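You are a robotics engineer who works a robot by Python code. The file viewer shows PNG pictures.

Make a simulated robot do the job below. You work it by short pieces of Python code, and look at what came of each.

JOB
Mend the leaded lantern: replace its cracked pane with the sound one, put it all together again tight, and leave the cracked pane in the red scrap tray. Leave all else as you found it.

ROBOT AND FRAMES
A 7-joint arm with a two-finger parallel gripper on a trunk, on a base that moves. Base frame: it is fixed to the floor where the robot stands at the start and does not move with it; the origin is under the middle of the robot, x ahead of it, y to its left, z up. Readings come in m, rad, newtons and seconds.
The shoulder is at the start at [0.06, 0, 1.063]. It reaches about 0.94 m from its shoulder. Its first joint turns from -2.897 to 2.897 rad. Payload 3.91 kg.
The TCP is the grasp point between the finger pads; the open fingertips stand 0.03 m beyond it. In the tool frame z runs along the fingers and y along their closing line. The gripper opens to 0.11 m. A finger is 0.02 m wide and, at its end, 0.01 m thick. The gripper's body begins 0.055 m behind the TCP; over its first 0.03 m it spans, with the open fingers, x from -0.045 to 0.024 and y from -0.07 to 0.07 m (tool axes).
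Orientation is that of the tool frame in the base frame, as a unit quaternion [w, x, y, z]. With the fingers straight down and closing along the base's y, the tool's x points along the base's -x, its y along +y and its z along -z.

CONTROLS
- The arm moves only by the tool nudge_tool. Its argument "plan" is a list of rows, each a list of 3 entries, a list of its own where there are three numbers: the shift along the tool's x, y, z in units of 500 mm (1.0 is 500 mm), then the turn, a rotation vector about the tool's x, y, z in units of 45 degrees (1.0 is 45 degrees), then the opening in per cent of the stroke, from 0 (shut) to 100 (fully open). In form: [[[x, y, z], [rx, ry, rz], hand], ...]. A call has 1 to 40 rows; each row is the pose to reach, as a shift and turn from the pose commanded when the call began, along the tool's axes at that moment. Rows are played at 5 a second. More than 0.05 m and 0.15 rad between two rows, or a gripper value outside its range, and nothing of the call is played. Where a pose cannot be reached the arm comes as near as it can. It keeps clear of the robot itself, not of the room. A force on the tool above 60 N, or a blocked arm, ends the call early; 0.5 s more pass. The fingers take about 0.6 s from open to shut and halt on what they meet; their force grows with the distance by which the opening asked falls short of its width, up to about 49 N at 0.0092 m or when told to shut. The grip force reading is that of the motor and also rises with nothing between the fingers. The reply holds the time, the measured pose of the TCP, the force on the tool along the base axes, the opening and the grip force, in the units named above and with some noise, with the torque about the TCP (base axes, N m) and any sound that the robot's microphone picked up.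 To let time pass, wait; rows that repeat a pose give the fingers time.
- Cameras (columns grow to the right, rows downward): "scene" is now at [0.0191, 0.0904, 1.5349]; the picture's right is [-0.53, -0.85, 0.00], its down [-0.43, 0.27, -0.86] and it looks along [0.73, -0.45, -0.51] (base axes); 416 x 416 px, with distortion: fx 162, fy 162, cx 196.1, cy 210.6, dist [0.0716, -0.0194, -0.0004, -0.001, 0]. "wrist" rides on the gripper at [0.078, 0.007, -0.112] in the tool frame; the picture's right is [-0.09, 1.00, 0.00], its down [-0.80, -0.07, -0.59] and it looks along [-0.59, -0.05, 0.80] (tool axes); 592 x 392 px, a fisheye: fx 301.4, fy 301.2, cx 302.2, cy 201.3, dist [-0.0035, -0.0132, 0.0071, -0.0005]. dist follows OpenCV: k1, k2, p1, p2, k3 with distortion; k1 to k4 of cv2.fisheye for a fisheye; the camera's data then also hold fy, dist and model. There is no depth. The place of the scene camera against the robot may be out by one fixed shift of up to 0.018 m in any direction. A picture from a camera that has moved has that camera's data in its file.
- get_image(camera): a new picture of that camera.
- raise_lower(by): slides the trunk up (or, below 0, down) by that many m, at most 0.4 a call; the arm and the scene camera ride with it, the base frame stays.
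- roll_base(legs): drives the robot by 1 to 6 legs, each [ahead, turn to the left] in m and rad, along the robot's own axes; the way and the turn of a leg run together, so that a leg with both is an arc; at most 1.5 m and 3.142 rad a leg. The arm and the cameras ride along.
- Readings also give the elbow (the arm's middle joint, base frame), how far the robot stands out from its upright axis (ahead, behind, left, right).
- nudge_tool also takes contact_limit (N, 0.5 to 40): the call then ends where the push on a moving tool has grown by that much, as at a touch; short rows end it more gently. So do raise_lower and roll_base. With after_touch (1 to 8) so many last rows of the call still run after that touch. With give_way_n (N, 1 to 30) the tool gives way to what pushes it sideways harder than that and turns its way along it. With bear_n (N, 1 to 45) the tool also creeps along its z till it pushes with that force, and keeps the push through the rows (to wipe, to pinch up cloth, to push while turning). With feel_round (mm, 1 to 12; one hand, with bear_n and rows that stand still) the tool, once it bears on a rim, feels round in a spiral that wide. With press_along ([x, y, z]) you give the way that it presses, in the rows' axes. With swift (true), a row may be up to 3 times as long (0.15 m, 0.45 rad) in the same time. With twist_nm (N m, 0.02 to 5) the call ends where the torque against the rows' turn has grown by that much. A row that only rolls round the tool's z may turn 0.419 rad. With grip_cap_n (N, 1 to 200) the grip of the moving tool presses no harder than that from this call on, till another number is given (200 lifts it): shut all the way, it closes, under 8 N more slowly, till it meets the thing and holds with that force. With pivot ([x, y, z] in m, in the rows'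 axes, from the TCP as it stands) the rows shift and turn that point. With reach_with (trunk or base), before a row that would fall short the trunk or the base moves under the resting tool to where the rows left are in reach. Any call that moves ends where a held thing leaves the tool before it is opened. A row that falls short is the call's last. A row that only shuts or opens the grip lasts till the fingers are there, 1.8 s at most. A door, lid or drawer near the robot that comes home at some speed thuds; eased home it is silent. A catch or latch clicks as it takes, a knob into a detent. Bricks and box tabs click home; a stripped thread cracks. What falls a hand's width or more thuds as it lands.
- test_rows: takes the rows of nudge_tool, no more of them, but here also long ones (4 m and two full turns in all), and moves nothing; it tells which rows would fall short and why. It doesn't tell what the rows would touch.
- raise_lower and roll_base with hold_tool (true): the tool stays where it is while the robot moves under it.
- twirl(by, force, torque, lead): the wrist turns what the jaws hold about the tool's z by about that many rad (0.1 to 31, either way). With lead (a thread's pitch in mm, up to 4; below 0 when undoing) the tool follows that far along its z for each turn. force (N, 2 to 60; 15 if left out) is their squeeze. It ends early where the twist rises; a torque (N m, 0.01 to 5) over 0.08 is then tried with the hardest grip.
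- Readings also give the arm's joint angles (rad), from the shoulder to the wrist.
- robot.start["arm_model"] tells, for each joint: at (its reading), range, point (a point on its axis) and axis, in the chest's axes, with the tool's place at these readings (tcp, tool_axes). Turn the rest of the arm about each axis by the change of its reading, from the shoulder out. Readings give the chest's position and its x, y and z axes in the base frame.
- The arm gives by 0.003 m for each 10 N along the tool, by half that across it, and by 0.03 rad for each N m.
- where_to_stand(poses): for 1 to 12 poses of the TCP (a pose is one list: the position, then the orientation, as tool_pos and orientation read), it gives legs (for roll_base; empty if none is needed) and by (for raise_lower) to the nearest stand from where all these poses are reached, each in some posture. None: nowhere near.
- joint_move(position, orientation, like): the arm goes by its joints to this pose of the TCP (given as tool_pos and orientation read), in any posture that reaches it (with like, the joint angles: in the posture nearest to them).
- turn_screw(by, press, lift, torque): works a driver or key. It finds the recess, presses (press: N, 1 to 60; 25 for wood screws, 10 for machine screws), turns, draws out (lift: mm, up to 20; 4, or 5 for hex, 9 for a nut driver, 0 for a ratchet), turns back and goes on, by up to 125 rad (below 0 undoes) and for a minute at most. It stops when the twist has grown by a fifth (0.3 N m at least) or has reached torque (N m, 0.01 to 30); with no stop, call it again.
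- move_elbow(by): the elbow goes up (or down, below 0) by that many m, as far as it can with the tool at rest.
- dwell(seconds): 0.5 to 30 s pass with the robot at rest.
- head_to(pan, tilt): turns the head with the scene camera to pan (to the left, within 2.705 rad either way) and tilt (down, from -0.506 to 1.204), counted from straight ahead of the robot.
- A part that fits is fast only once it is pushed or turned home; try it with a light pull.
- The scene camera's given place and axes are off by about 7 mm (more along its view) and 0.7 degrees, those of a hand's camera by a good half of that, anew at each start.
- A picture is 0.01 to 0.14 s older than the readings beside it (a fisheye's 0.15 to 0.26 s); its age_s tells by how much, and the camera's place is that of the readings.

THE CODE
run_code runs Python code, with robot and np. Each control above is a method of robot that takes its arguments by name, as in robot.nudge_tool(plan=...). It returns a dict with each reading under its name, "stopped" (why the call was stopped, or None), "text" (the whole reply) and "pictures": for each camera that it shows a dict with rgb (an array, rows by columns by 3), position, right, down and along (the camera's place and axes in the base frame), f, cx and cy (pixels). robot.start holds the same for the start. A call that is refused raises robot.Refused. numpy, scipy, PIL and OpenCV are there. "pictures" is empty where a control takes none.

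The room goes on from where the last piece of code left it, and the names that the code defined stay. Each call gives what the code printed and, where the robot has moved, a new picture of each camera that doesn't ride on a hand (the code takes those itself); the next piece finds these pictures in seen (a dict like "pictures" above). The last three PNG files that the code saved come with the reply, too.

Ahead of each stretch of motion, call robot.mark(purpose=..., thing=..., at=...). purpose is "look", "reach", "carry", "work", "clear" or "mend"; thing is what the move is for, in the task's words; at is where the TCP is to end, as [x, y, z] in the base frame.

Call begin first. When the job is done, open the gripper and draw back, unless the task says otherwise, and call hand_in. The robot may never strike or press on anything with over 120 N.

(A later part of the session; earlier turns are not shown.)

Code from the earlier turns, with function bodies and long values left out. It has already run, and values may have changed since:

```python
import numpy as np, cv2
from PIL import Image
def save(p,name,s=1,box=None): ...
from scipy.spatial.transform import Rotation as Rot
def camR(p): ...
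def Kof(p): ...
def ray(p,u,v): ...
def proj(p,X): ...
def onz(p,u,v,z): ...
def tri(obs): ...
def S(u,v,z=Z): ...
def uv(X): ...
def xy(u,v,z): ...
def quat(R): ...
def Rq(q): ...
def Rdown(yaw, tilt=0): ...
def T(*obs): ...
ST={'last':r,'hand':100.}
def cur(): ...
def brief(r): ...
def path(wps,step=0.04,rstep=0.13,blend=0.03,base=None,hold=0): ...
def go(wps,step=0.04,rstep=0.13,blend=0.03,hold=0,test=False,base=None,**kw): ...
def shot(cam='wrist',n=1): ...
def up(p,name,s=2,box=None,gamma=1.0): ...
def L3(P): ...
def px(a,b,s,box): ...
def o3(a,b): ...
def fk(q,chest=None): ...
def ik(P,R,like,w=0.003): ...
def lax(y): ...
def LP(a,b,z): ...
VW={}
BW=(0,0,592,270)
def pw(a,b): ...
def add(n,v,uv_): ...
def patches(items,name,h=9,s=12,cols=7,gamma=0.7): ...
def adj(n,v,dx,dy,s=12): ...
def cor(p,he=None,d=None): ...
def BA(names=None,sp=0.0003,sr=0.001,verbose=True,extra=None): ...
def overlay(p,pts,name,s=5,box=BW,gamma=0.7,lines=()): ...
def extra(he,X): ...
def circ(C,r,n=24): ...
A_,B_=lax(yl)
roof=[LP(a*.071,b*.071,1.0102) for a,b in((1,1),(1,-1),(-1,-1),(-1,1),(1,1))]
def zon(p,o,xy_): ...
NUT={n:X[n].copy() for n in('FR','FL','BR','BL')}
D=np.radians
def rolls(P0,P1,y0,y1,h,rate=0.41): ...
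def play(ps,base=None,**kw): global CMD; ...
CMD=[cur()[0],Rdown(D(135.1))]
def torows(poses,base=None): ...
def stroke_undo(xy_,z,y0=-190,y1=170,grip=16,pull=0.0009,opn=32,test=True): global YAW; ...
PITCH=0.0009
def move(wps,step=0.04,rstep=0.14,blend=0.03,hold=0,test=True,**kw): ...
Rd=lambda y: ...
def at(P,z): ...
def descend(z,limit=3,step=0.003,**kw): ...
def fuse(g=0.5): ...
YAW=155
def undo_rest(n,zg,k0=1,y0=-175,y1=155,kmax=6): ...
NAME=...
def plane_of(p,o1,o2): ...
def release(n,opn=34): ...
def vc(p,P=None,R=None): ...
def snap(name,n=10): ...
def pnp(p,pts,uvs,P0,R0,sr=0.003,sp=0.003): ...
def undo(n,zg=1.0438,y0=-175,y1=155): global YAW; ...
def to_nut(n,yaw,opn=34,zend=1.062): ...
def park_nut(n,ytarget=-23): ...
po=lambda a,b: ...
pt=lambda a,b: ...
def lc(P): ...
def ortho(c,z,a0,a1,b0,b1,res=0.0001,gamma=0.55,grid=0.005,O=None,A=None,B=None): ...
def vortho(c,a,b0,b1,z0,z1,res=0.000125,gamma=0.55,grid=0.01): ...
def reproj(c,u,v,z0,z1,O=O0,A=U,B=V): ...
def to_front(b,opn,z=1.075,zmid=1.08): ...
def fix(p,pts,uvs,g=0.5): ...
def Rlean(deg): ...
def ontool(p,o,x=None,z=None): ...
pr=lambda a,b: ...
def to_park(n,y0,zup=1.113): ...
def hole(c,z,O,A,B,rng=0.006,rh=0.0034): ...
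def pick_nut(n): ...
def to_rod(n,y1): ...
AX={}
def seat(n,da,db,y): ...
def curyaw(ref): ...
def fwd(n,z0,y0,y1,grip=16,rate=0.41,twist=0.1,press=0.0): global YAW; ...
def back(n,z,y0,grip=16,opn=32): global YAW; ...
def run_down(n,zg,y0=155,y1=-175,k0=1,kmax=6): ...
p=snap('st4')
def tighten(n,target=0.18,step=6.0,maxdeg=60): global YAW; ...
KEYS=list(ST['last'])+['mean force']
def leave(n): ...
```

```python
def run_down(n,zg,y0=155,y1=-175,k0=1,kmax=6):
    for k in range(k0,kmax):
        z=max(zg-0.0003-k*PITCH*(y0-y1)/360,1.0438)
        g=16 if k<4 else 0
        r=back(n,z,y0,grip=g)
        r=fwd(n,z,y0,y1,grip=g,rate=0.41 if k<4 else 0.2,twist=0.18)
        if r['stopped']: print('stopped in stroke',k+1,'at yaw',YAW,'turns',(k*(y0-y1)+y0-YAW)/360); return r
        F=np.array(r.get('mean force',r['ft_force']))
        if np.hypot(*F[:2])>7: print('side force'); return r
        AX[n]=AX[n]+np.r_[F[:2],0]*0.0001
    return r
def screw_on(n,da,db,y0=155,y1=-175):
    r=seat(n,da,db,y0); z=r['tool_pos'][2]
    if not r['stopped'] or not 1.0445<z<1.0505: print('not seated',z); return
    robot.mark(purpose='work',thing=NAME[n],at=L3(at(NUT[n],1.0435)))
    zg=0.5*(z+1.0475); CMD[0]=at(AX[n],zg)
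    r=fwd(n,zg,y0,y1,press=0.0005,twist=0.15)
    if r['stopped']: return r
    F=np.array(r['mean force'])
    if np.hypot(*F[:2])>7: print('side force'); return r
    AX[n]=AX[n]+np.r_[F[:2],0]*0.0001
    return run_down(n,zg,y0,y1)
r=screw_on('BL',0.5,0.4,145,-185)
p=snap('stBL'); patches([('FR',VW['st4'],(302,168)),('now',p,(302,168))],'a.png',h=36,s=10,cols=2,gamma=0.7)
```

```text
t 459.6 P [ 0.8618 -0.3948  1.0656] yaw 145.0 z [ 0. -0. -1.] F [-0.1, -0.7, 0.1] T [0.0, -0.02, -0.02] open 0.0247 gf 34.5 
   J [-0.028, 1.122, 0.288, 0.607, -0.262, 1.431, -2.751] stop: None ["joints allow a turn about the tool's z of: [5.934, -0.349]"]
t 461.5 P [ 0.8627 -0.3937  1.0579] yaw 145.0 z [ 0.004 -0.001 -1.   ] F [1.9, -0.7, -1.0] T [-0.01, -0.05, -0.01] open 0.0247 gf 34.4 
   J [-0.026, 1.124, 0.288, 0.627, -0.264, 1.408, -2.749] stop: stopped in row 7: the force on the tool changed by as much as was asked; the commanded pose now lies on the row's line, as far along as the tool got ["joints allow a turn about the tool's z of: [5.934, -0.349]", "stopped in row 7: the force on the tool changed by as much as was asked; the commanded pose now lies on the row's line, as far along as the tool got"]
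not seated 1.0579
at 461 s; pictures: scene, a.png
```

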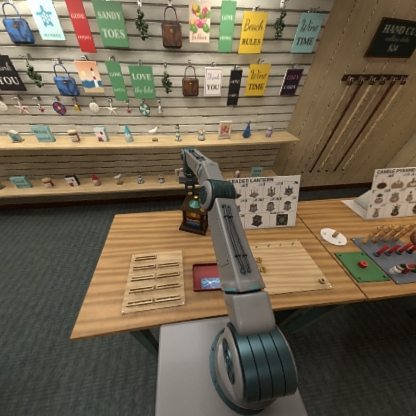

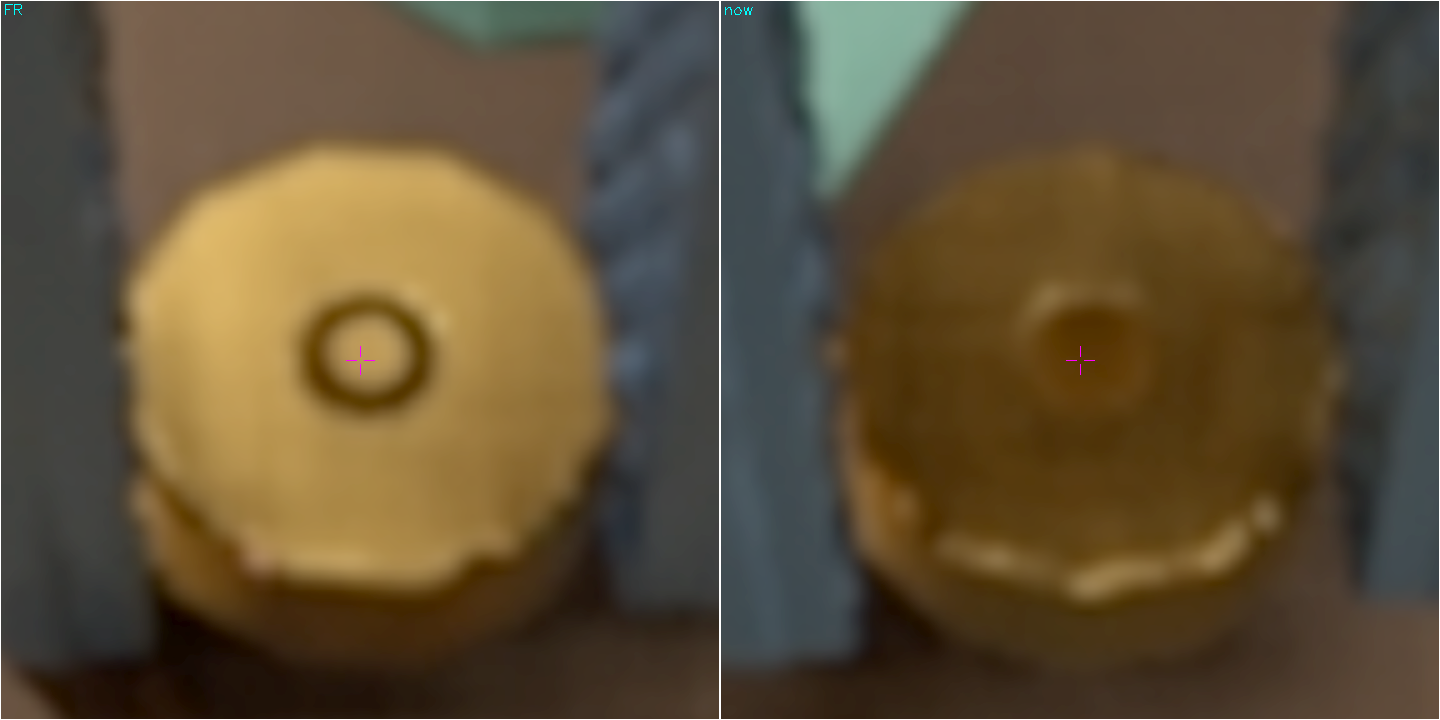

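```python
c=vc(p); c0=vc(VW['rodBL'])
def tile(c,z,O,h=0.012): return ortho(c,z,-h,h,-h,h,0.00005,0.6,0.005,O=O)
cornerBL=LP(0.071,0.071,0)
Image.fromarray(np.vstack([np.hstack([tile(cc,1.0256,NUT['BR']),tile(cc,1.0107,cornerBL),tile(cc,zz-0.0177,O)]) for cc,zz,O in((c0,VW['rodBL']['CP'][2],VW['rodBL']['CP']),(c,CMD[0][2],CMD[0]))])).save('a.png'); print(lc(CMD[0])-lc(NUT['BL']))
```

```text
[ 0.5     0.4    32.1438]
at 461 s; pictures: a.png
```

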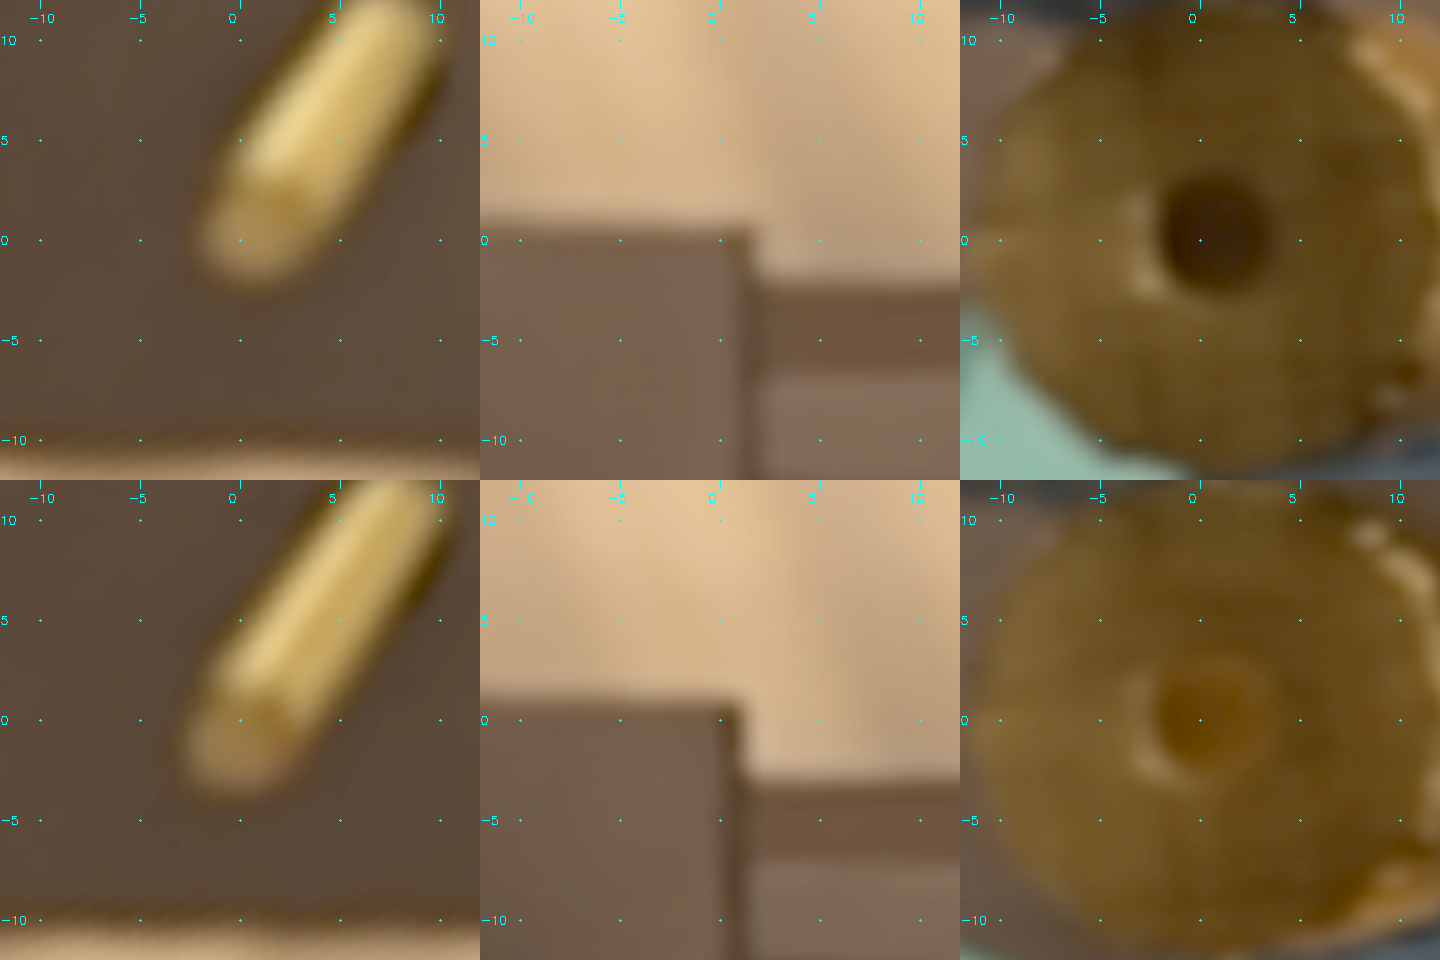

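```python
AX['BL']=AX['BL']+[0.0005,-0.0002,0]
play([(at(AX['BL'],1.0575),Rd(145),16)])
r=descend(1.042,limit=5,step=0.002)
```

```text
t 461.7 P [ 0.8617 -0.3948  1.0574] yaw 145.0 z [ 0.002 -0.001 -1.   ] F [0.7, 0.0, 0.5] T [0.0, -0.01, 0.0] open 0.0247 gf 34.4 
   J [-0.026, 1.124, 0.288, 0.627, -0.264, 1.412, -2.749] stop: None ["joints allow a turn about the tool's z of: [5.934, -0.349]"]
t 463.8 P [ 0.8627 -0.3944  1.0482] yaw 145.1 z [ 0. -0. -1.] F [-0.2, -0.1, 0.4] T [0.0, 0.01, 0.02] open 0.0245 gf 28.9 
   J [-0.026, 1.136, 0.288, 0.628, -0.264, 1.4, -2.749] stop: stopped in row 8: the force on the tool changed by as much as was asked; the commanded pose now lies on the row's line, as far along as the tool got ["joints allow a turn about the tool's z of: [5.934, -0.349]", "stopped in row 8: the force on the tool changed by as much as was asked; the commanded pose now lies on the row's line, as far along as the tool got"]
at 464 s; pictures: scene
```

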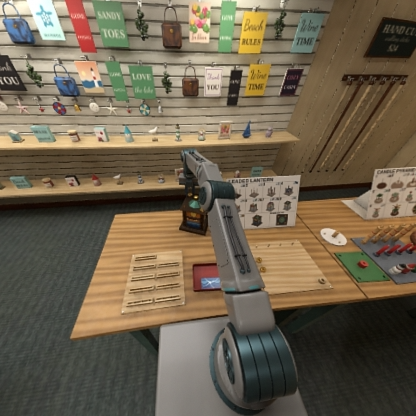

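```python
def turn_on(n,y0=155,y1=-175):
    z=ST['last']['tool_pos'][2]
    robot.mark(purpose='work',thing=NAME[n],at=L3(at(NUT[n],1.0435)))
    zg=0.5*(z+1.0475); CMD[0]=at(AX[n],zg)
    r=fwd(n,zg,y0,y1,press=0.0005,twist=0.15)
    if r['stopped']: return r
    F=np.array(r['mean force'])
    if np.hypot(*F[:2])>7: print('side force'); return r
    AX[n]=AX[n]+np.r_[F[:2],0]*0.0001
    return run_down(n,zg,y0,y1)
r=turn_on('BL',145,-185)
p=snap('stBL'); patches([('FR',VW['st4'],(302,168)),('now',p,(302,168))],'a.png',h=36,s=10,cols=2,gamma=0.7)
```

```text
t 467.4 P [ 0.8617 -0.3944  1.0476] yaw 175.0 z [ 0.004  0.002 -1.   ] F [2.2, 0.6, 2.8] T [0.03, -0.04, 0.02] open 0.0242 gf 28.3 
   J [-0.26, 1.157, -0.511, 0.639, 0.475, 1.415, 2.777] stop: None ['mean force: [1.01, 0.41, 3.33]', "joints allow a turn about the tool's z of: [0.175, -6.109]"]
t 471.9 P [ 0.8634 -0.3953  1.0462] yaw 145.3 z [ 0.004 -0.001 -1.   ] F [-0.5, -0.3, -0.5] T [0.02, 0.02, -0.01] open 0.023 gf 29.8 
   J [-0.019, 1.136, 0.309, 0.641, -0.286, 1.391, -2.744] stop: None ['mean force: [-0.21, -0.07, 0.17]', "joints allow a turn about the tool's z of: [5.934, -0.349]"]
t 475.4 P [ 0.8625 -0.394   1.0452] yaw 175.0 z [ 0.004 -0.    -1.   ] F [1.2, 1.6, 0.8] T [0.02, 0.0, 0.01] open 0.023 gf 30.3 
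   J [-0.26, 1.154, -0.503, 0.651, 0.464, 1.403, 2.777] stop: None ['mean force: [0.85, 1.72, 1.59]', "joints allow a turn about the tool's z of: [0.349, -6.109]"]
t 480.0 P [ 0.8624 -0.3936  1.0457] yaw 145.4 z [ 0.003 -0.003 -1.   ] F [0.3, -0.5, 0.2] T [0.0, -0.02, 0.04] open 0.0248 gf 36.4 
   J [-0.012, 1.129, 0.323, 0.654, -0.298, 1.382, -2.737] stop: None ['mean force: [0.38, -0.81, 0.48]', "joints allow a turn about the tool's z of: [5.934, -0.349]"]
t 483.5 P [ 0.8624 -0.394   1.0448] yaw 175.0 z [ 0.004 -0.002 -1.   ] F [-0.1, -0.3, 0.3] T [0.01, -0.04, 0.01] open 0.0243 gf 36.3 
   J [-0.258, 1.152, -0.492, 0.649, 0.454, 1.403, 2.782] stop: None ['mean force: [-0.72, 0.07, 0.46]', "joints allow a turn about the tool's z of: [0.175, -6.109]"]
t 488.1 P [ 0.8625 -0.3938  1.0452] yaw 145.1 z [ 0.003  0.001 -1.   ] F [0.1, 2.6, 0.9] T [0.06, -0.02, 0.01] open 0.0246 gf 35.1 
   J [-0.009, 1.136, 0.332, 0.644, -0.302, 1.389, -2.733] stop: None ['mean force: [0.13, 1.58, 1.03]', "joints allow a turn about the tool's z of: [5.934, -0.349]"]
t 491.6 P [ 0.8627 -0.3946  1.045 ] yaw 175.1 z [ 0.002 -0.    -1.   ] F [0.3, 1.1, 0.9] T [-0.02, 0.01, 0.0] open 0.0247 gf 34.1 
   J [-0.271, 1.159, -0.541, 0.646, 0.497, 1.414, 2.768] stop: None ['mean force: [0.12, 0.63, 1.23]', "joints allow a turn about the tool's z of: [0.349, -6.109]"]
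t 496.2 P [ 0.863  -0.3946  1.045 ] yaw 145.1 z [ 0.001  0.004 -1.   ] F [1.2, 0.2, -0.5] T [0.04, -0.05, 0.01] open 0.023 gf 49.1 
   J [-0.009, 1.14, 0.337, 0.635, -0.302, 1.396, -2.735] stop: None ['mean force: [0.95, 0.37, -0.07]', "joints allow a turn about the tool's z of: [5.934, -0.349]"]
t 501.1 P [ 0.8631 -0.3945  1.0448] yaw -17.1 z [ 0.004 -0.001 -1.   ] F [1.2, 0.4, 0.8] T [0.0, -0.01, -0.09] open 0.023 gf 48.8 
   J [-0.148, 1.124, -0.119, 0.644, 0.11, 1.372, -0.038] stop: stopped in row 15: the torque grew by the amount asked; the commanded pose is now the measured one ["joints allow a turn about the tool's z of: [3.142, -3.142]", 'stopped in row 15: the torque grew by the amount asked; the commanded pose is now the measured one']
stopped in stroke 5 at yaw -17.135112309922064 turns 4.117041978638673
at 501 s; pictures: scene, a.png
```

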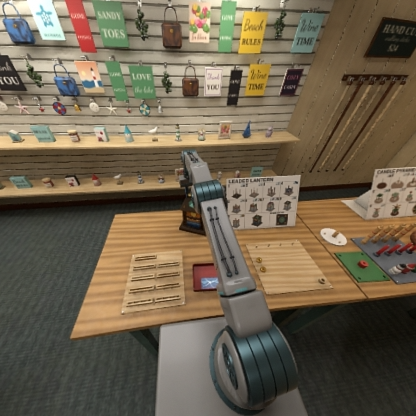

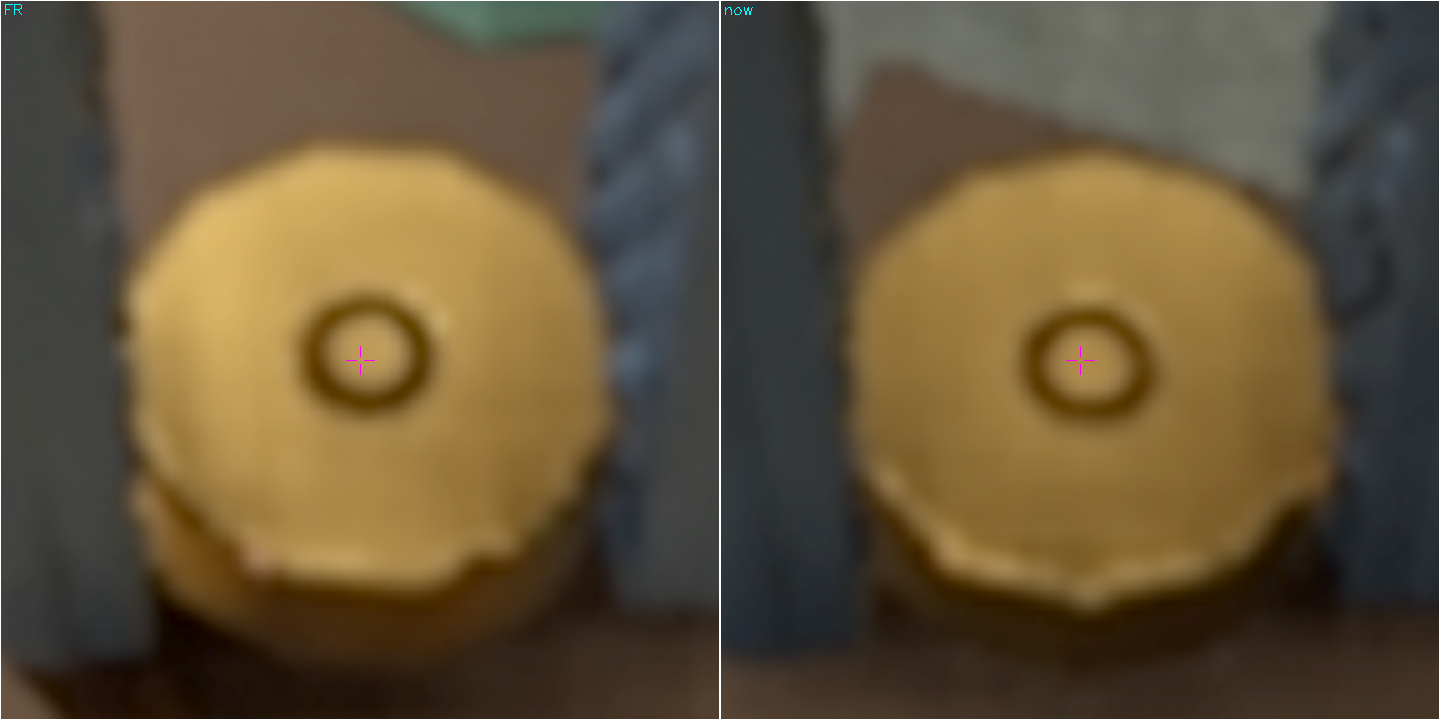

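```python
CMD[0],CMD[1]=cur()
tighten('BL',target=0.17,step=3,maxdeg=24)
leave('BL')
to_park('FL',YAW,zup=1.116)
pick_nut('FL')
if ST['last']['opening']>0.021: to_rod('FL',155)
```

```text
[(3, -2.1, 0.21), (6, -5.3, 0.18)]
t 502.2 P [ 0.8631 -0.3945  1.0448] yaw -22.5 z [ 0.006  0.001 -1.   ] F [2.6, -1.7, -0.9] T [0.02, -0.09, 0.18] open 0.023 gf 49.1 
   J [-0.152, 1.119, -0.131, 0.656, 0.12, 1.365, 0.051] stop: None ["joints allow a turn about the tool's z of: [3.142, -3.316]"]
t 502.8 P [ 0.862  -0.3954  1.0455] yaw -23.0 z [ 0.006 -0.001 -1.   ] F [-0.1, -0.2, 0.4] T [0.02, -0.01, 0.0] open 0.037 gf 0.1 
   J [-0.154, 1.115, -0.133, 0.661, 0.122, 1.363, 0.058] stop: None ['mean force: [0.71, -0.49, -0.66]', "joints allow a turn about the tool's z of: [3.142, -3.316]"]
t 507.1 P [ 0.4131 -0.5422  0.9078] yaw -23.0 z [ 0.002 -0.    -1.   ] F [-0.7, -1.1, 1.2] T [0.01, 0.02, -0.02] open 0.037 gf 0.0 
   J [0.499, 0.663, -0.108, 2.115, 0.194, 0.374, -0.777] stop: None ["joints allow a turn about the tool's z of: [4.712, -3.491]"]
   err mm [ 0.4 -2.3 -2.2] mrad [-0.4 -2.   0.8]
hover offset [0.6 3.4] 114.47906494140625
t 508.2 P [ 0.4149 -0.5412  0.8911] yaw -23.1 z [ 0.002  0.002 -1.   ] F [-0.4, 0.0, -0.7] T [0.0, -0.02, 0.02] open 0.034 gf 0.1 
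   J [0.504, 0.707, -0.094, 2.11, 0.201, 0.332, -0.777] stop: None ["joints allow a turn about the tool's z of: [4.712, -3.491]"]
grip offset [-2.8  0.8] 63.114620208740234
t 508.9 P [ 0.4124 -0.5387  0.89  ] yaw -23.1 z [ 0.002  0.002 -1.   ] F [-0.2, 0.0, -0.1] T [0.01, 0.01, -0.04] open 0.0245 gf 34.7 
   J [0.51, 0.703, -0.094, 2.119, 0.199, 0.326, -0.78] stop: None ['mean force: [-0.05, -0.09, 0.14]', "joints allow a turn about the tool's z of: [4.712, -3.491]"]
t 514.5 P [ 0.7915 -0.3248  1.0884] yaw 155.3 z [ 0.     0.002 -1.   ] F [-0.4, -0.4, 0.2] T [-0.01, -0.03, 0.0] open 0.0245 gf 34.0 
   J [0.127, 0.824, 0.572, 1.232, -0.44, 1.208, -2.669] stop: None ["joints allow a turn about the tool's z of: [6.283, -0.524]"]
   err mm [-1.1 -0.4  0.4] mrad [ 2.  -0.4  5.1]
nut in hand (a,b) [-5.4 -6. ] 80.75048828125
CMD-rod [-0.0978 -0.2232 62.4744]
at 515 s; pictures: scene, b.png, a.png
```

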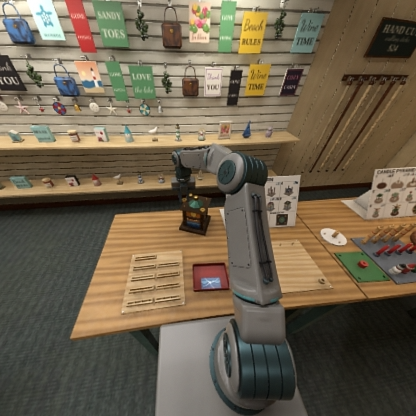

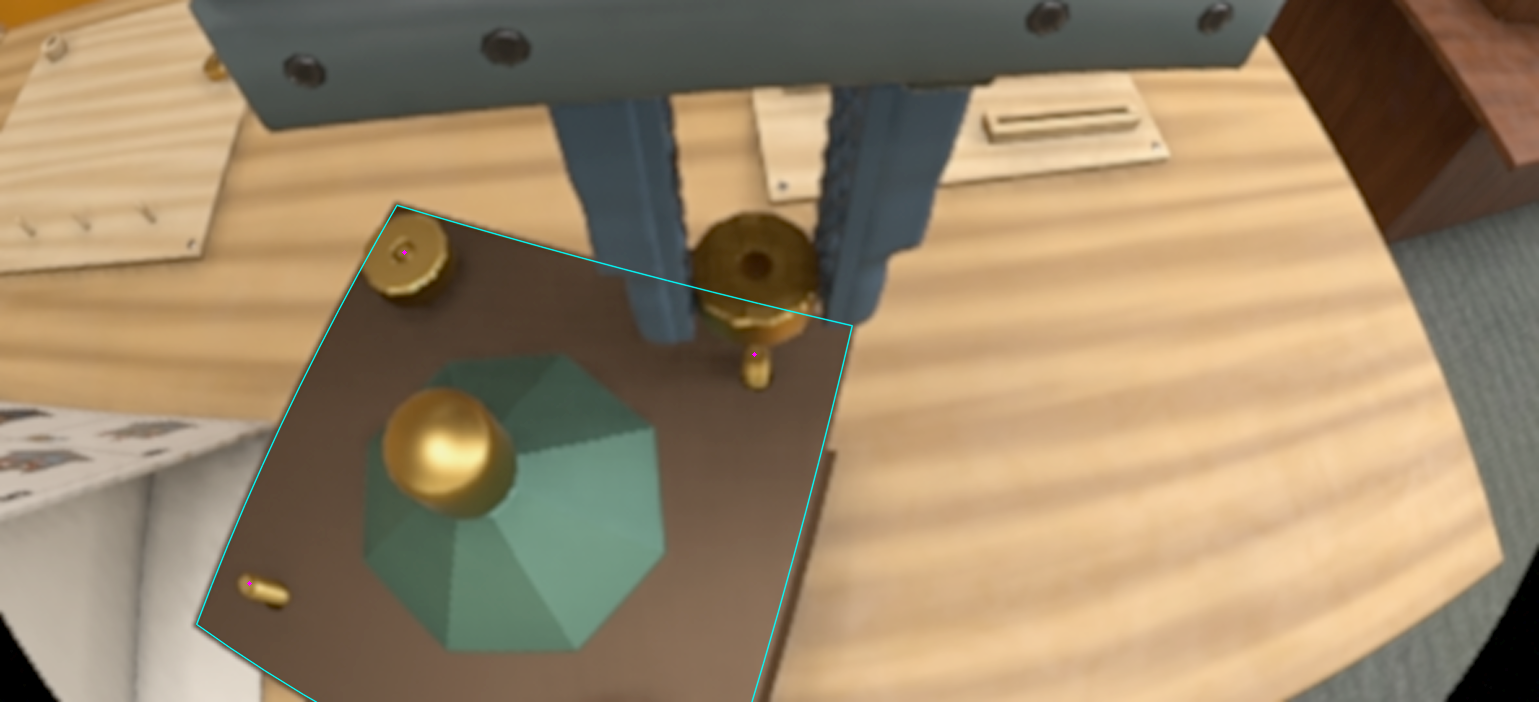

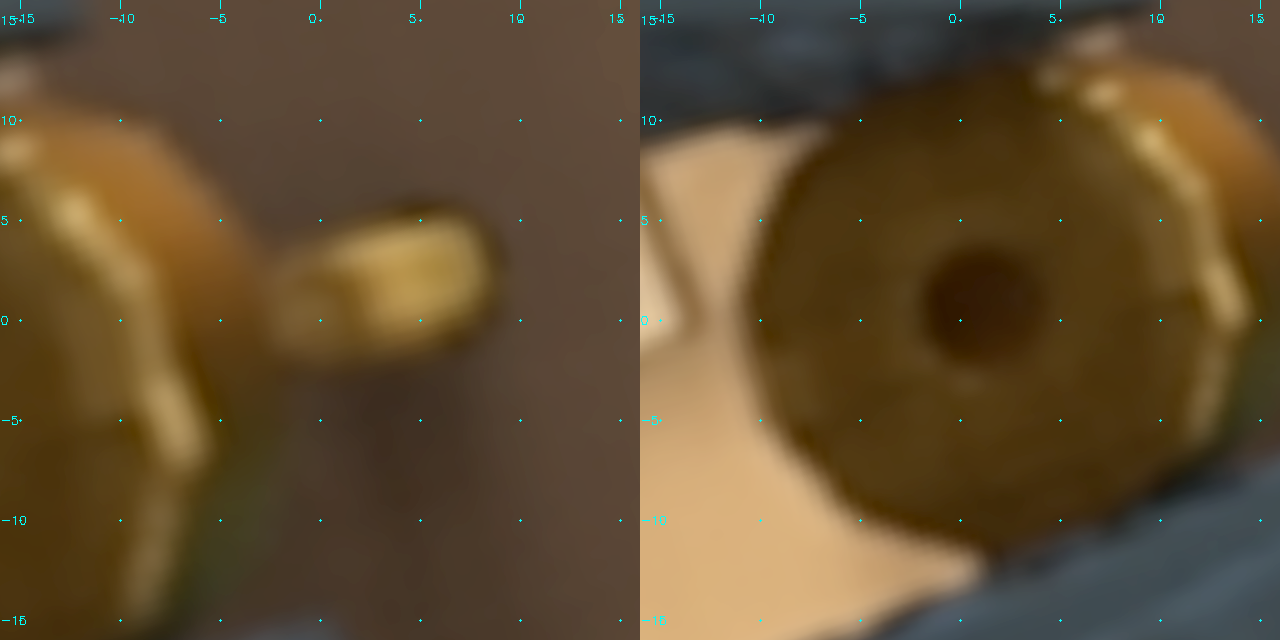

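```python
r=seat('FL',-0.8,0.0,155); z=r['tool_pos'][2]
if r['stopped'] and 1.0445<z<1.0508:
    AX['FL']=AX['FL']+A_*0.0003+B_*0.0002
    r=turn_on('FL')
p=snap('stFL'); patches([('FR',VW['st4'],(302,168)),('now',p,(302,168))],'a.png',h=36,s=10,cols=2,gamma=0.7)
```

```text
t 515.6 P [ 0.7928 -0.3219  1.064 ] yaw 155.3 z [ 0.     0.002 -1.   ] F [0.6, -1.1, 0.2] T [0.01, -0.01, 0.02] open 0.0245 gf 34.5 
   J [0.124, 0.846, 0.562, 1.26, -0.452, 1.159, -2.656] stop: None ["joints allow a turn about the tool's z of: [6.283, -0.524]"]
t 518.2 P [ 0.7916 -0.3227  1.0499] yaw 155.3 z [ 0.     0.002 -1.   ] F [-0.1, 0.8, 0.5] T [0.0, -0.03, -0.03] open 0.0243 gf 30.0 
   J [0.124, 0.864, 0.555, 1.276, -0.461, 1.127, -2.649] stop: stopped in row 10: the force on the tool changed by as much as was asked; the commanded pose now lies on the row's line, as far along as the tool got ["joints allow a turn about the tool's z of: [6.283, -0.524]", "stopped in row 10: the force on the tool changed by as much as was asked; the commanded pose now lies on the row's line, as far along as the tool got"]
t 521.6 P [ 0.7939 -0.3225  1.0471] yaw -174.8 z [ 0.004  0.    -1.   ] F [6.6, -0.5, 0.2] T [0.06, -0.01, 0.02] open 0.0233 gf 28.7 
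   J [-0.574, 0.908, -0.707, 1.276, 0.595, 1.162, 2.47] stop: None ['mean force: [5.81, -0.63, -0.19]', "joints allow a turn about the tool's z of: [0.698, -6.283]"]
t 527.0 P [ 0.7936 -0.3226  1.0466] yaw 155.2 z [-0.001 -0.004 -1.   ] F [-0.4, -2.4, 0.1] T [-0.03, -0.01, 0.05] open 0.0246 gf 35.5 
   J [0.124, 0.869, 0.562, 1.272, -0.473, 1.129, -2.642] stop: None ['mean force: [-0.37, -1.17, 0.68]', "joints allow a turn about the tool's z of: [6.283, -0.524]"]
t 530.5 P [ 0.7941 -0.3234  1.0466] yaw -174.7 z [-0.002  0.002 -1.   ] F [-0.3, -0.7, 0.4] T [0.05, 0.03, -0.02] open 0.0242 gf 36.4 
   J [-0.567, 0.911, -0.696, 1.271, 0.585, 1.162, 2.477] stop: None ['mean force: [-0.04, 0.44, 0.4]', "joints allow a turn about the tool's z of: [0.698, -6.283]"]
t 535.1 P [ 0.7921 -0.3225  1.0443] yaw 154.9 z [ 0.002 -0.002 -1.   ] F [-0.5, -0.2, 0.3] T [0.0, 0.0, -0.01] open 0.0246 gf 35.0 
   J [0.133, 0.873, 0.576, 1.279, -0.485, 1.126, -2.632] stop: None ['mean force: [-0.33, -0.53, 0.32]', "joints allow a turn about the tool's z of: [6.283, -0.524]"]
t 539.0 P [ 0.793  -0.3228  1.045 ] yaw -174.8 z [ 0.002  0.002 -1.   ] F [-0.5, -0.3, 0.9] T [-0.03, -0.05, -0.02] open 0.0243 gf 34.4 
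   J [-0.576, 0.911, -0.709, 1.279, 0.595, 1.161, 2.47] stop: None ['mean force: [-0.98, -0.22, 0.16]', "joints allow a turn about the tool's z of: [0.698, -6.283]"]
t 544.2 P [ 0.792  -0.3226  1.0454] yaw 155.3 z [-0.001 -0.006 -1.   ] F [4.5, 0.4, 2.8] T [-0.01, -0.03, 0.06] open 0.0232 gf 28.5 
   J [0.127, 0.867, 0.564, 1.279, -0.473, 1.124, -2.644] stop: None ['mean force: [1.91, -0.31, 0.47]', "joints allow a turn about the tool's z of: [6.283, -0.524]"]
t 547.7 P [ 0.7922 -0.3236  1.0445] yaw -174.7 z [ 0.  0. -1.] F [2.0, -1.6, 2.2] T [0.05, 0.03, -0.01] open 0.0232 gf 27.6 
   J [-0.569, 0.908, -0.695, 1.278, 0.581, 1.157, 2.471] stop: None ['mean force: [2.81, -1.09, 2.45]', "joints allow a turn about the tool's z of: [0.698, -6.283]"]
t 552.7 P [ 0.7921 -0.3232  1.0442] yaw 155.5 z [-0.001 -0.004 -1.   ] F [1.4, 1.7, 0.6] T [0.0, -0.01, 0.02] open 0.0245 gf 48.9 
   J [0.131, 0.873, 0.571, 1.279, -0.48, 1.124, -2.642] stop: None ['mean force: [1.18, 1.91, 0.93]', "joints allow a turn about the tool's z of: [6.283, -0.524]"]
t 558.3 P [ 0.7915 -0.3222  1.0444] yaw -58.7 z [-0.002  0.005 -1.   ] F [0.9, 0.9, 0.3] T [0.05, -0.03, -0.09] open 0.0232 gf 48.9 
   J [-0.326, 0.815, -0.241, 1.279, 0.202, 1.072, 0.675] stop: stopped in row 20: the torque grew by the amount asked; the commanded pose is now the measured one ["joints allow a turn about the tool's z of: [2.618, -4.189]", 'stopped in row 20: the torque grew by the amount asked; the commanded pose is now the measured one']
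stopped in stroke 5 at yaw -58.66581981302292 turns 4.260182832813952
at 558 s; pictures: scene, a.png
```

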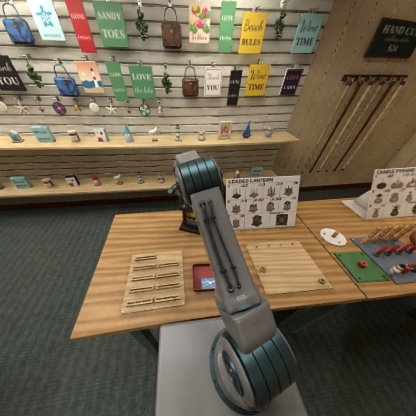

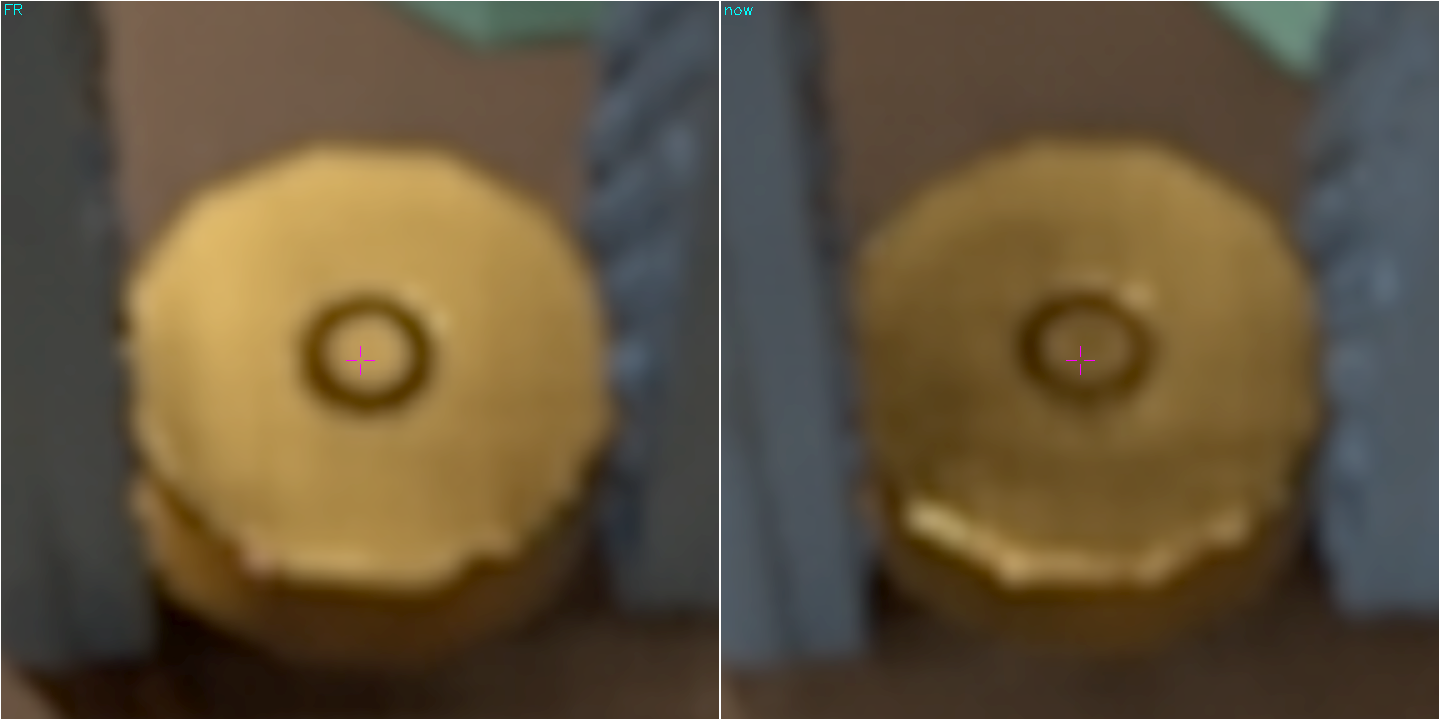

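```python
CMD[0],CMD[1]=cur()
tighten('FL',target=0.17,step=3,maxdeg=24)
leave('FL')
to_park('BR',YAW,zup=1.113)
pick_nut('BR')
if ST['last']['opening']>0.021: to_rod('BR',152)
```

```text
[(3, -2.4, 0.16), (6, -5.1, 0.23)]
t 559.4 P [ 0.7916 -0.3221  1.0444] yaw -63.8 z [ 0.     0.004 -1.   ] F [-0.2, 1.3, -1.4] T [0.07, 0.0, 0.23] open 0.0232 gf 49.1 
   J [-0.337, 0.819, -0.26, 1.278, 0.218, 1.075, 0.756] stop: None ["joints allow a turn about the tool's z of: [2.618, -4.363]"]
t 560.4 P [ 0.7918 -0.3226  1.0441] yaw -64.6 z [-0.001  0.003 -1.   ] F [1.0, -0.8, 0.4] T [-0.03, 0.0, 0.0] open 0.0356 gf 0.0 
   J [-0.339, 0.819, -0.262, 1.278, 0.222, 1.075, 0.766] stop: None ['mean force: [-0.09, 0.51, 0.12]', "joints allow a turn about the tool's z of: [2.618, -4.363]"]
t 564.9 P [ 0.3699 -0.5217  0.9088] yaw -22.7 z [ 0.001 -0.004 -1.   ] F [0.3, 1.3, 0.8] T [-0.01, -0.03, -0.01] open 0.0366 gf 0.0 
   J [0.576, 0.616, -0.091, 2.248, 0.187, 0.278, -0.843] stop: None ["joints allow a turn about the tool's z of: [4.712, -3.491]"]
   err mm [ 2.1 -1.4 -1.2] mrad [-4.3 -1.2  4.7]
hover offset [0.4 2. ] 131.716796875
t 566.1 P [ 0.3699 -0.5206  0.8896] yaw -22.7 z [ 0.002 -0.002 -1.   ] F [0.5, -0.4, -0.3] T [-0.01, 0.03, -0.01] open 0.0343 gf 0.1 
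   J [0.588, 0.668, -0.073, 2.241, 0.192, 0.232, -0.846] stop: None ["joints allow a turn about the tool's z of: [4.887, -3.491]"]
grip offset [-0.2  0.2] 77.44505310058594
t 567.1 P [ 0.37   -0.5195  0.8889] yaw -22.7 z [-0.    -0.002 -1.   ] F [-0.1, 0.2, 0.8] T [0.02, -0.01, -0.02] open 0.0248 gf 33.8 
   J [0.588, 0.668, -0.073, 2.244, 0.192, 0.23, -0.846] stop: None ['mean force: [0.07, 0.18, 0.12]', "joints allow a turn about the tool's z of: [4.887, -3.491]"]
t 572.4 P [ 0.7901 -0.4629  1.0871] yaw 152.2 z [-0.002  0.    -1.   ] F [-0.2, 0.3, -0.1] T [0.0, 0.02, 0.02] open 0.0248 gf 34.4 
   J [0.251, 0.953, 0.536, 0.96, -0.445, 1.326, -2.871] stop: None ["joints allow a turn about the tool's z of: [6.283, -0.175]"]
   err mm [-1.1  1.2 -0.9] mrad [0.5 1.9 4.1]
nut in hand (a,b) [0.4 0.4] 42.905296325683594
CMD-rod [-0.3298  0.014  62.2549]
at 572 s; pictures: scene, b.png, a.png
```

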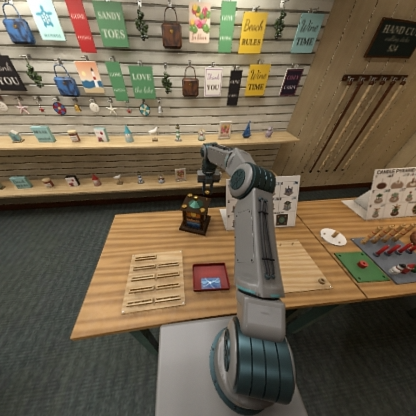

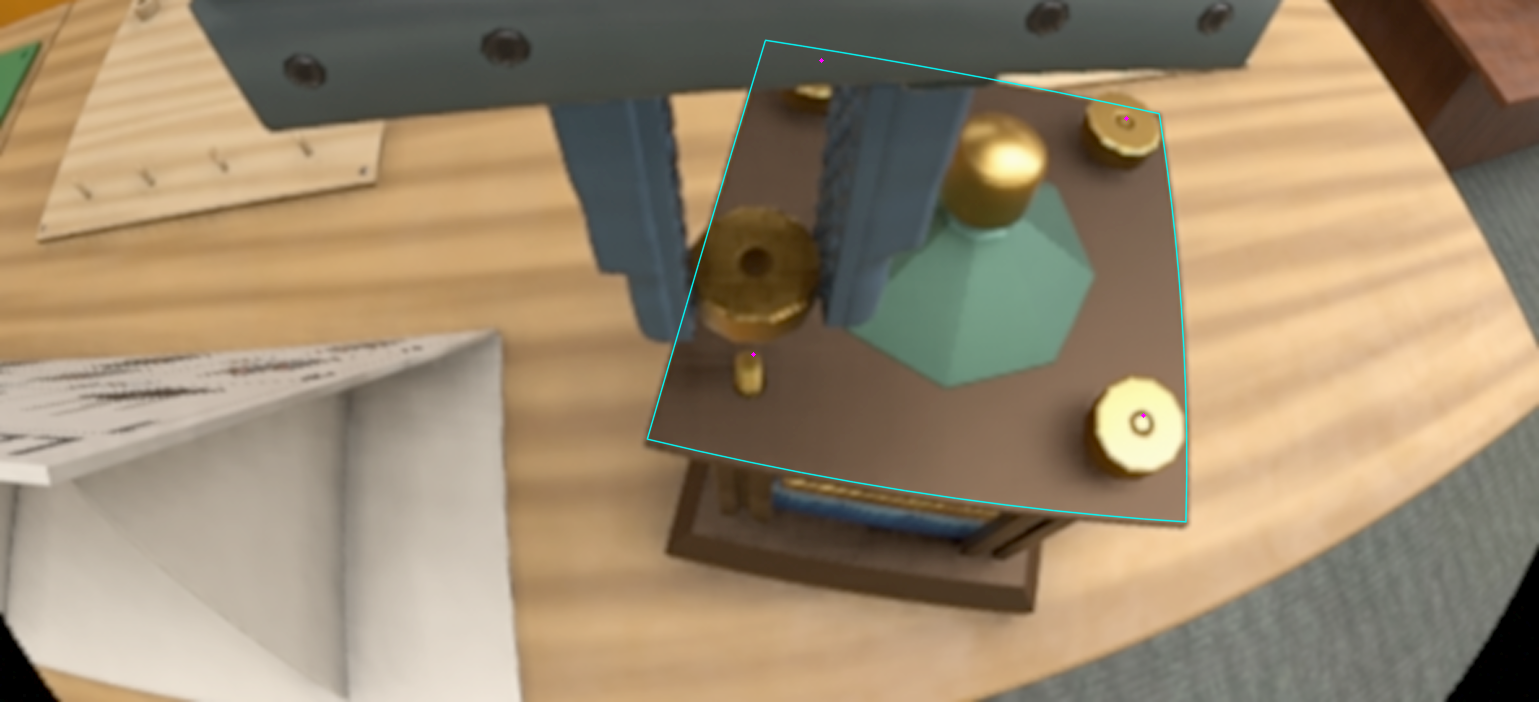

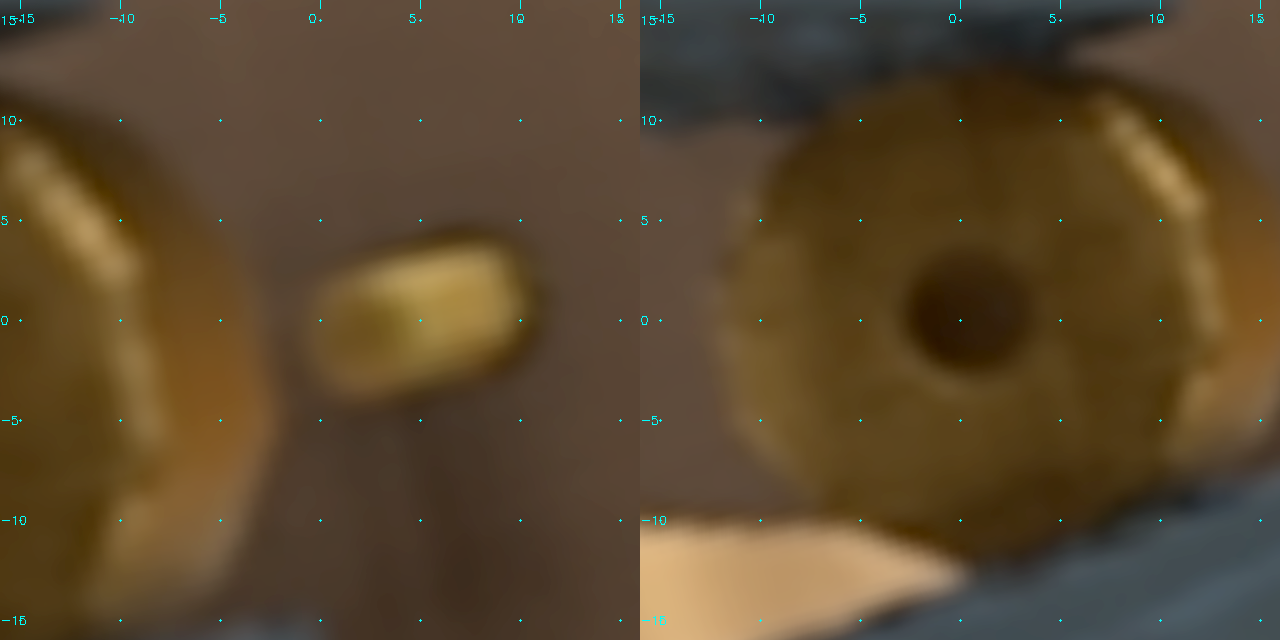

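```python
r=seat('BR',1.5,-1.1,152); z=r['tool_pos'][2]
if r['stopped'] and 1.0445<z<1.0508:
    r=turn_on('BR',152,-178)
p=snap('stBR'); patches([('FR',VW['st4'],(302,168)),('now',p,(302,168))],'a.png',h=36,s=10,cols=2,gamma=0.7)
```

```text
t 573.5 P [ 0.7921 -0.4668  1.0644] yaw 152.1 z [-0.002  0.    -1.   ] F [0.0, 0.3, -0.5] T [-0.03, 0.01, -0.02] open 0.0248 gf 34.0 
   J [0.255, 0.977, 0.529, 0.981, -0.452, 1.285, -2.866] stop: None ["joints allow a turn about the tool's z of: [6.283, -0.175]"]
t 576.2 P [ 0.7918 -0.4658  1.0476] yaw 152.2 z [-0.004  0.001 -1.   ] F [0.8, 0.1, 0.3] T [0.01, -0.01, 0.0] open 0.0248 gf 30.1 
   J [0.255, 0.993, 0.524, 1.0, -0.457, 1.251, -2.861] stop: stopped in row 11: the force on the tool changed by as much as was asked; the commanded pose now lies on the row's line, as far along as the tool got ["joints allow a turn about the tool's z of: [6.283, -0.175]", "stopped in row 11: the force on the tool changed by as much as was asked; the commanded pose now lies on the row's line, as far along as the tool got"]
t 579.7 P [ 0.7904 -0.4645  1.0465] yaw -177.9 z [ 0.    -0.002 -1.   ] F [-3.0, 0.4, -0.4] T [0.05, 0.21, 0.06] open 0.0232 gf 28.2 
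   J [-0.244, 1.005, -0.592, 1.011, 0.517, 1.258, 2.421] stop: None ['mean force: [-3.37, 0.63, -0.12]', "joints allow a turn about the tool's z of: [0.698, -5.934]"]
t 584.3 P [ 0.7911 -0.4648  1.045 ] yaw 152.0 z [ 0.001 -0.002 -1.   ] F [-0.4, -0.5, -0.6] T [-0.01, -0.02, 0.04] open 0.0246 gf 36.3 
   J [0.26, 0.99, 0.531, 1.009, -0.464, 1.246, -2.855] stop: None ['mean force: [-0.33, 0.02, 0.23]', "joints allow a turn about the tool's z of: [6.283, -0.175]"]
t 587.8 P [ 0.7911 -0.4643  1.0463] yaw -177.9 z [ 0.002  0.002 -1.   ] F [-1.9, 0.4, 0.7] T [-0.04, 0.01, -0.03] open 0.0246 gf 36.2 
   J [-0.241, 1.002, -0.583, 1.011, 0.511, 1.255, 2.423] stop: None ['mean force: [-2.22, 0.21, -0.01]', "joints allow a turn about the tool's z of: [0.698, -5.934]"]
t 592.4 P [ 0.792  -0.4643  1.0469] yaw 152.1 z [-0.002 -0.001 -1.   ] F [0.4, -0.7, 0.2] T [0.01, -0.02, 0.03] open 0.0248 gf 34.7 
   J [0.26, 0.993, 0.532, 1.007, -0.466, 1.246, -2.855] stop: None ['mean force: [0.08, -0.53, 0.3]', "joints allow a turn about the tool's z of: [6.283, -0.175]"]
t 595.9 P [ 0.7918 -0.4661  1.0454] yaw -178.3 z [ 0.004 -0.002 -1.   ] F [0.8, 1.3, 2.8] T [-0.01, 0.02, 0.01] open 0.0248 gf 34.2 
   J [-0.243, 1.005, -0.588, 1.012, 0.517, 1.251, 2.426] stop: None ['mean force: [-0.03, -0.19, 2.61]', "joints allow a turn about the tool's z of: [0.698, -5.934]"]
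t 601.1 P [ 0.7921 -0.4663  1.045 ] yaw 152.2 z [-0.001 -0.004 -1.   ] F [3.2, 0.1, 1.9] T [0.08, -0.04, 0.03] open 0.0232 gf 28.2 
   J [0.26, 0.993, 0.531, 1.009, -0.468, 1.244, -2.855] stop: None ['mean force: [1.18, 0.7, 0.31]', "joints allow a turn about the tool's z of: [6.283, -0.175]"]
t 604.5 P [ 0.7926 -0.4655  1.0435] yaw -178.2 z [ 0.002  0.    -1.   ] F [3.1, 1.7, 0.3] T [0.09, -0.02, 0.04] open 0.0233 gf 28.0 
   J [-0.243, 1.005, -0.588, 1.011, 0.517, 1.251, 2.424] stop: None ['mean force: [3.2, 1.07, 0.06]', "joints allow a turn about the tool's z of: [0.698, -5.934]"]
t 609.1 P [ 0.7921 -0.4654  1.0433] yaw 152.2 z [-0.004 -0.001 -1.   ] F [0.1, 2.0, -0.5] T [0.02, -0.02, 0.01] open 0.0244 gf 48.0 
   J [0.262, 0.997, 0.532, 1.009, -0.469, 1.243, -2.855] stop: None ['mean force: [0.63, 1.96, 0.0]', "joints allow a turn about the tool's z of: [6.283, -0.175]"]
t 614.6 P [ 0.7918 -0.4647  1.0443] yaw -52.2 z [ 0.001 -0.003 -1.   ] F [-0.9, -0.2, 0.4] T [0.01, -0.02, -0.12] open 0.0229 gf 49.2 
   J [-0.059, 0.946, -0.169, 1.012, 0.148, 1.19, 0.405] stop: stopped in row 19: the torque grew by the amount asked; the commanded pose is now the measured one ["joints allow a turn about the tool's z of: [2.967, -3.84]", 'stopped in row 19: the torque grew by the amount asked; the commanded pose is now the measured one']
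stopped in stroke 5 at yaw -52.20772020163457 turns 4.233910333893429
at 615 s; pictures: scene, a.png
```

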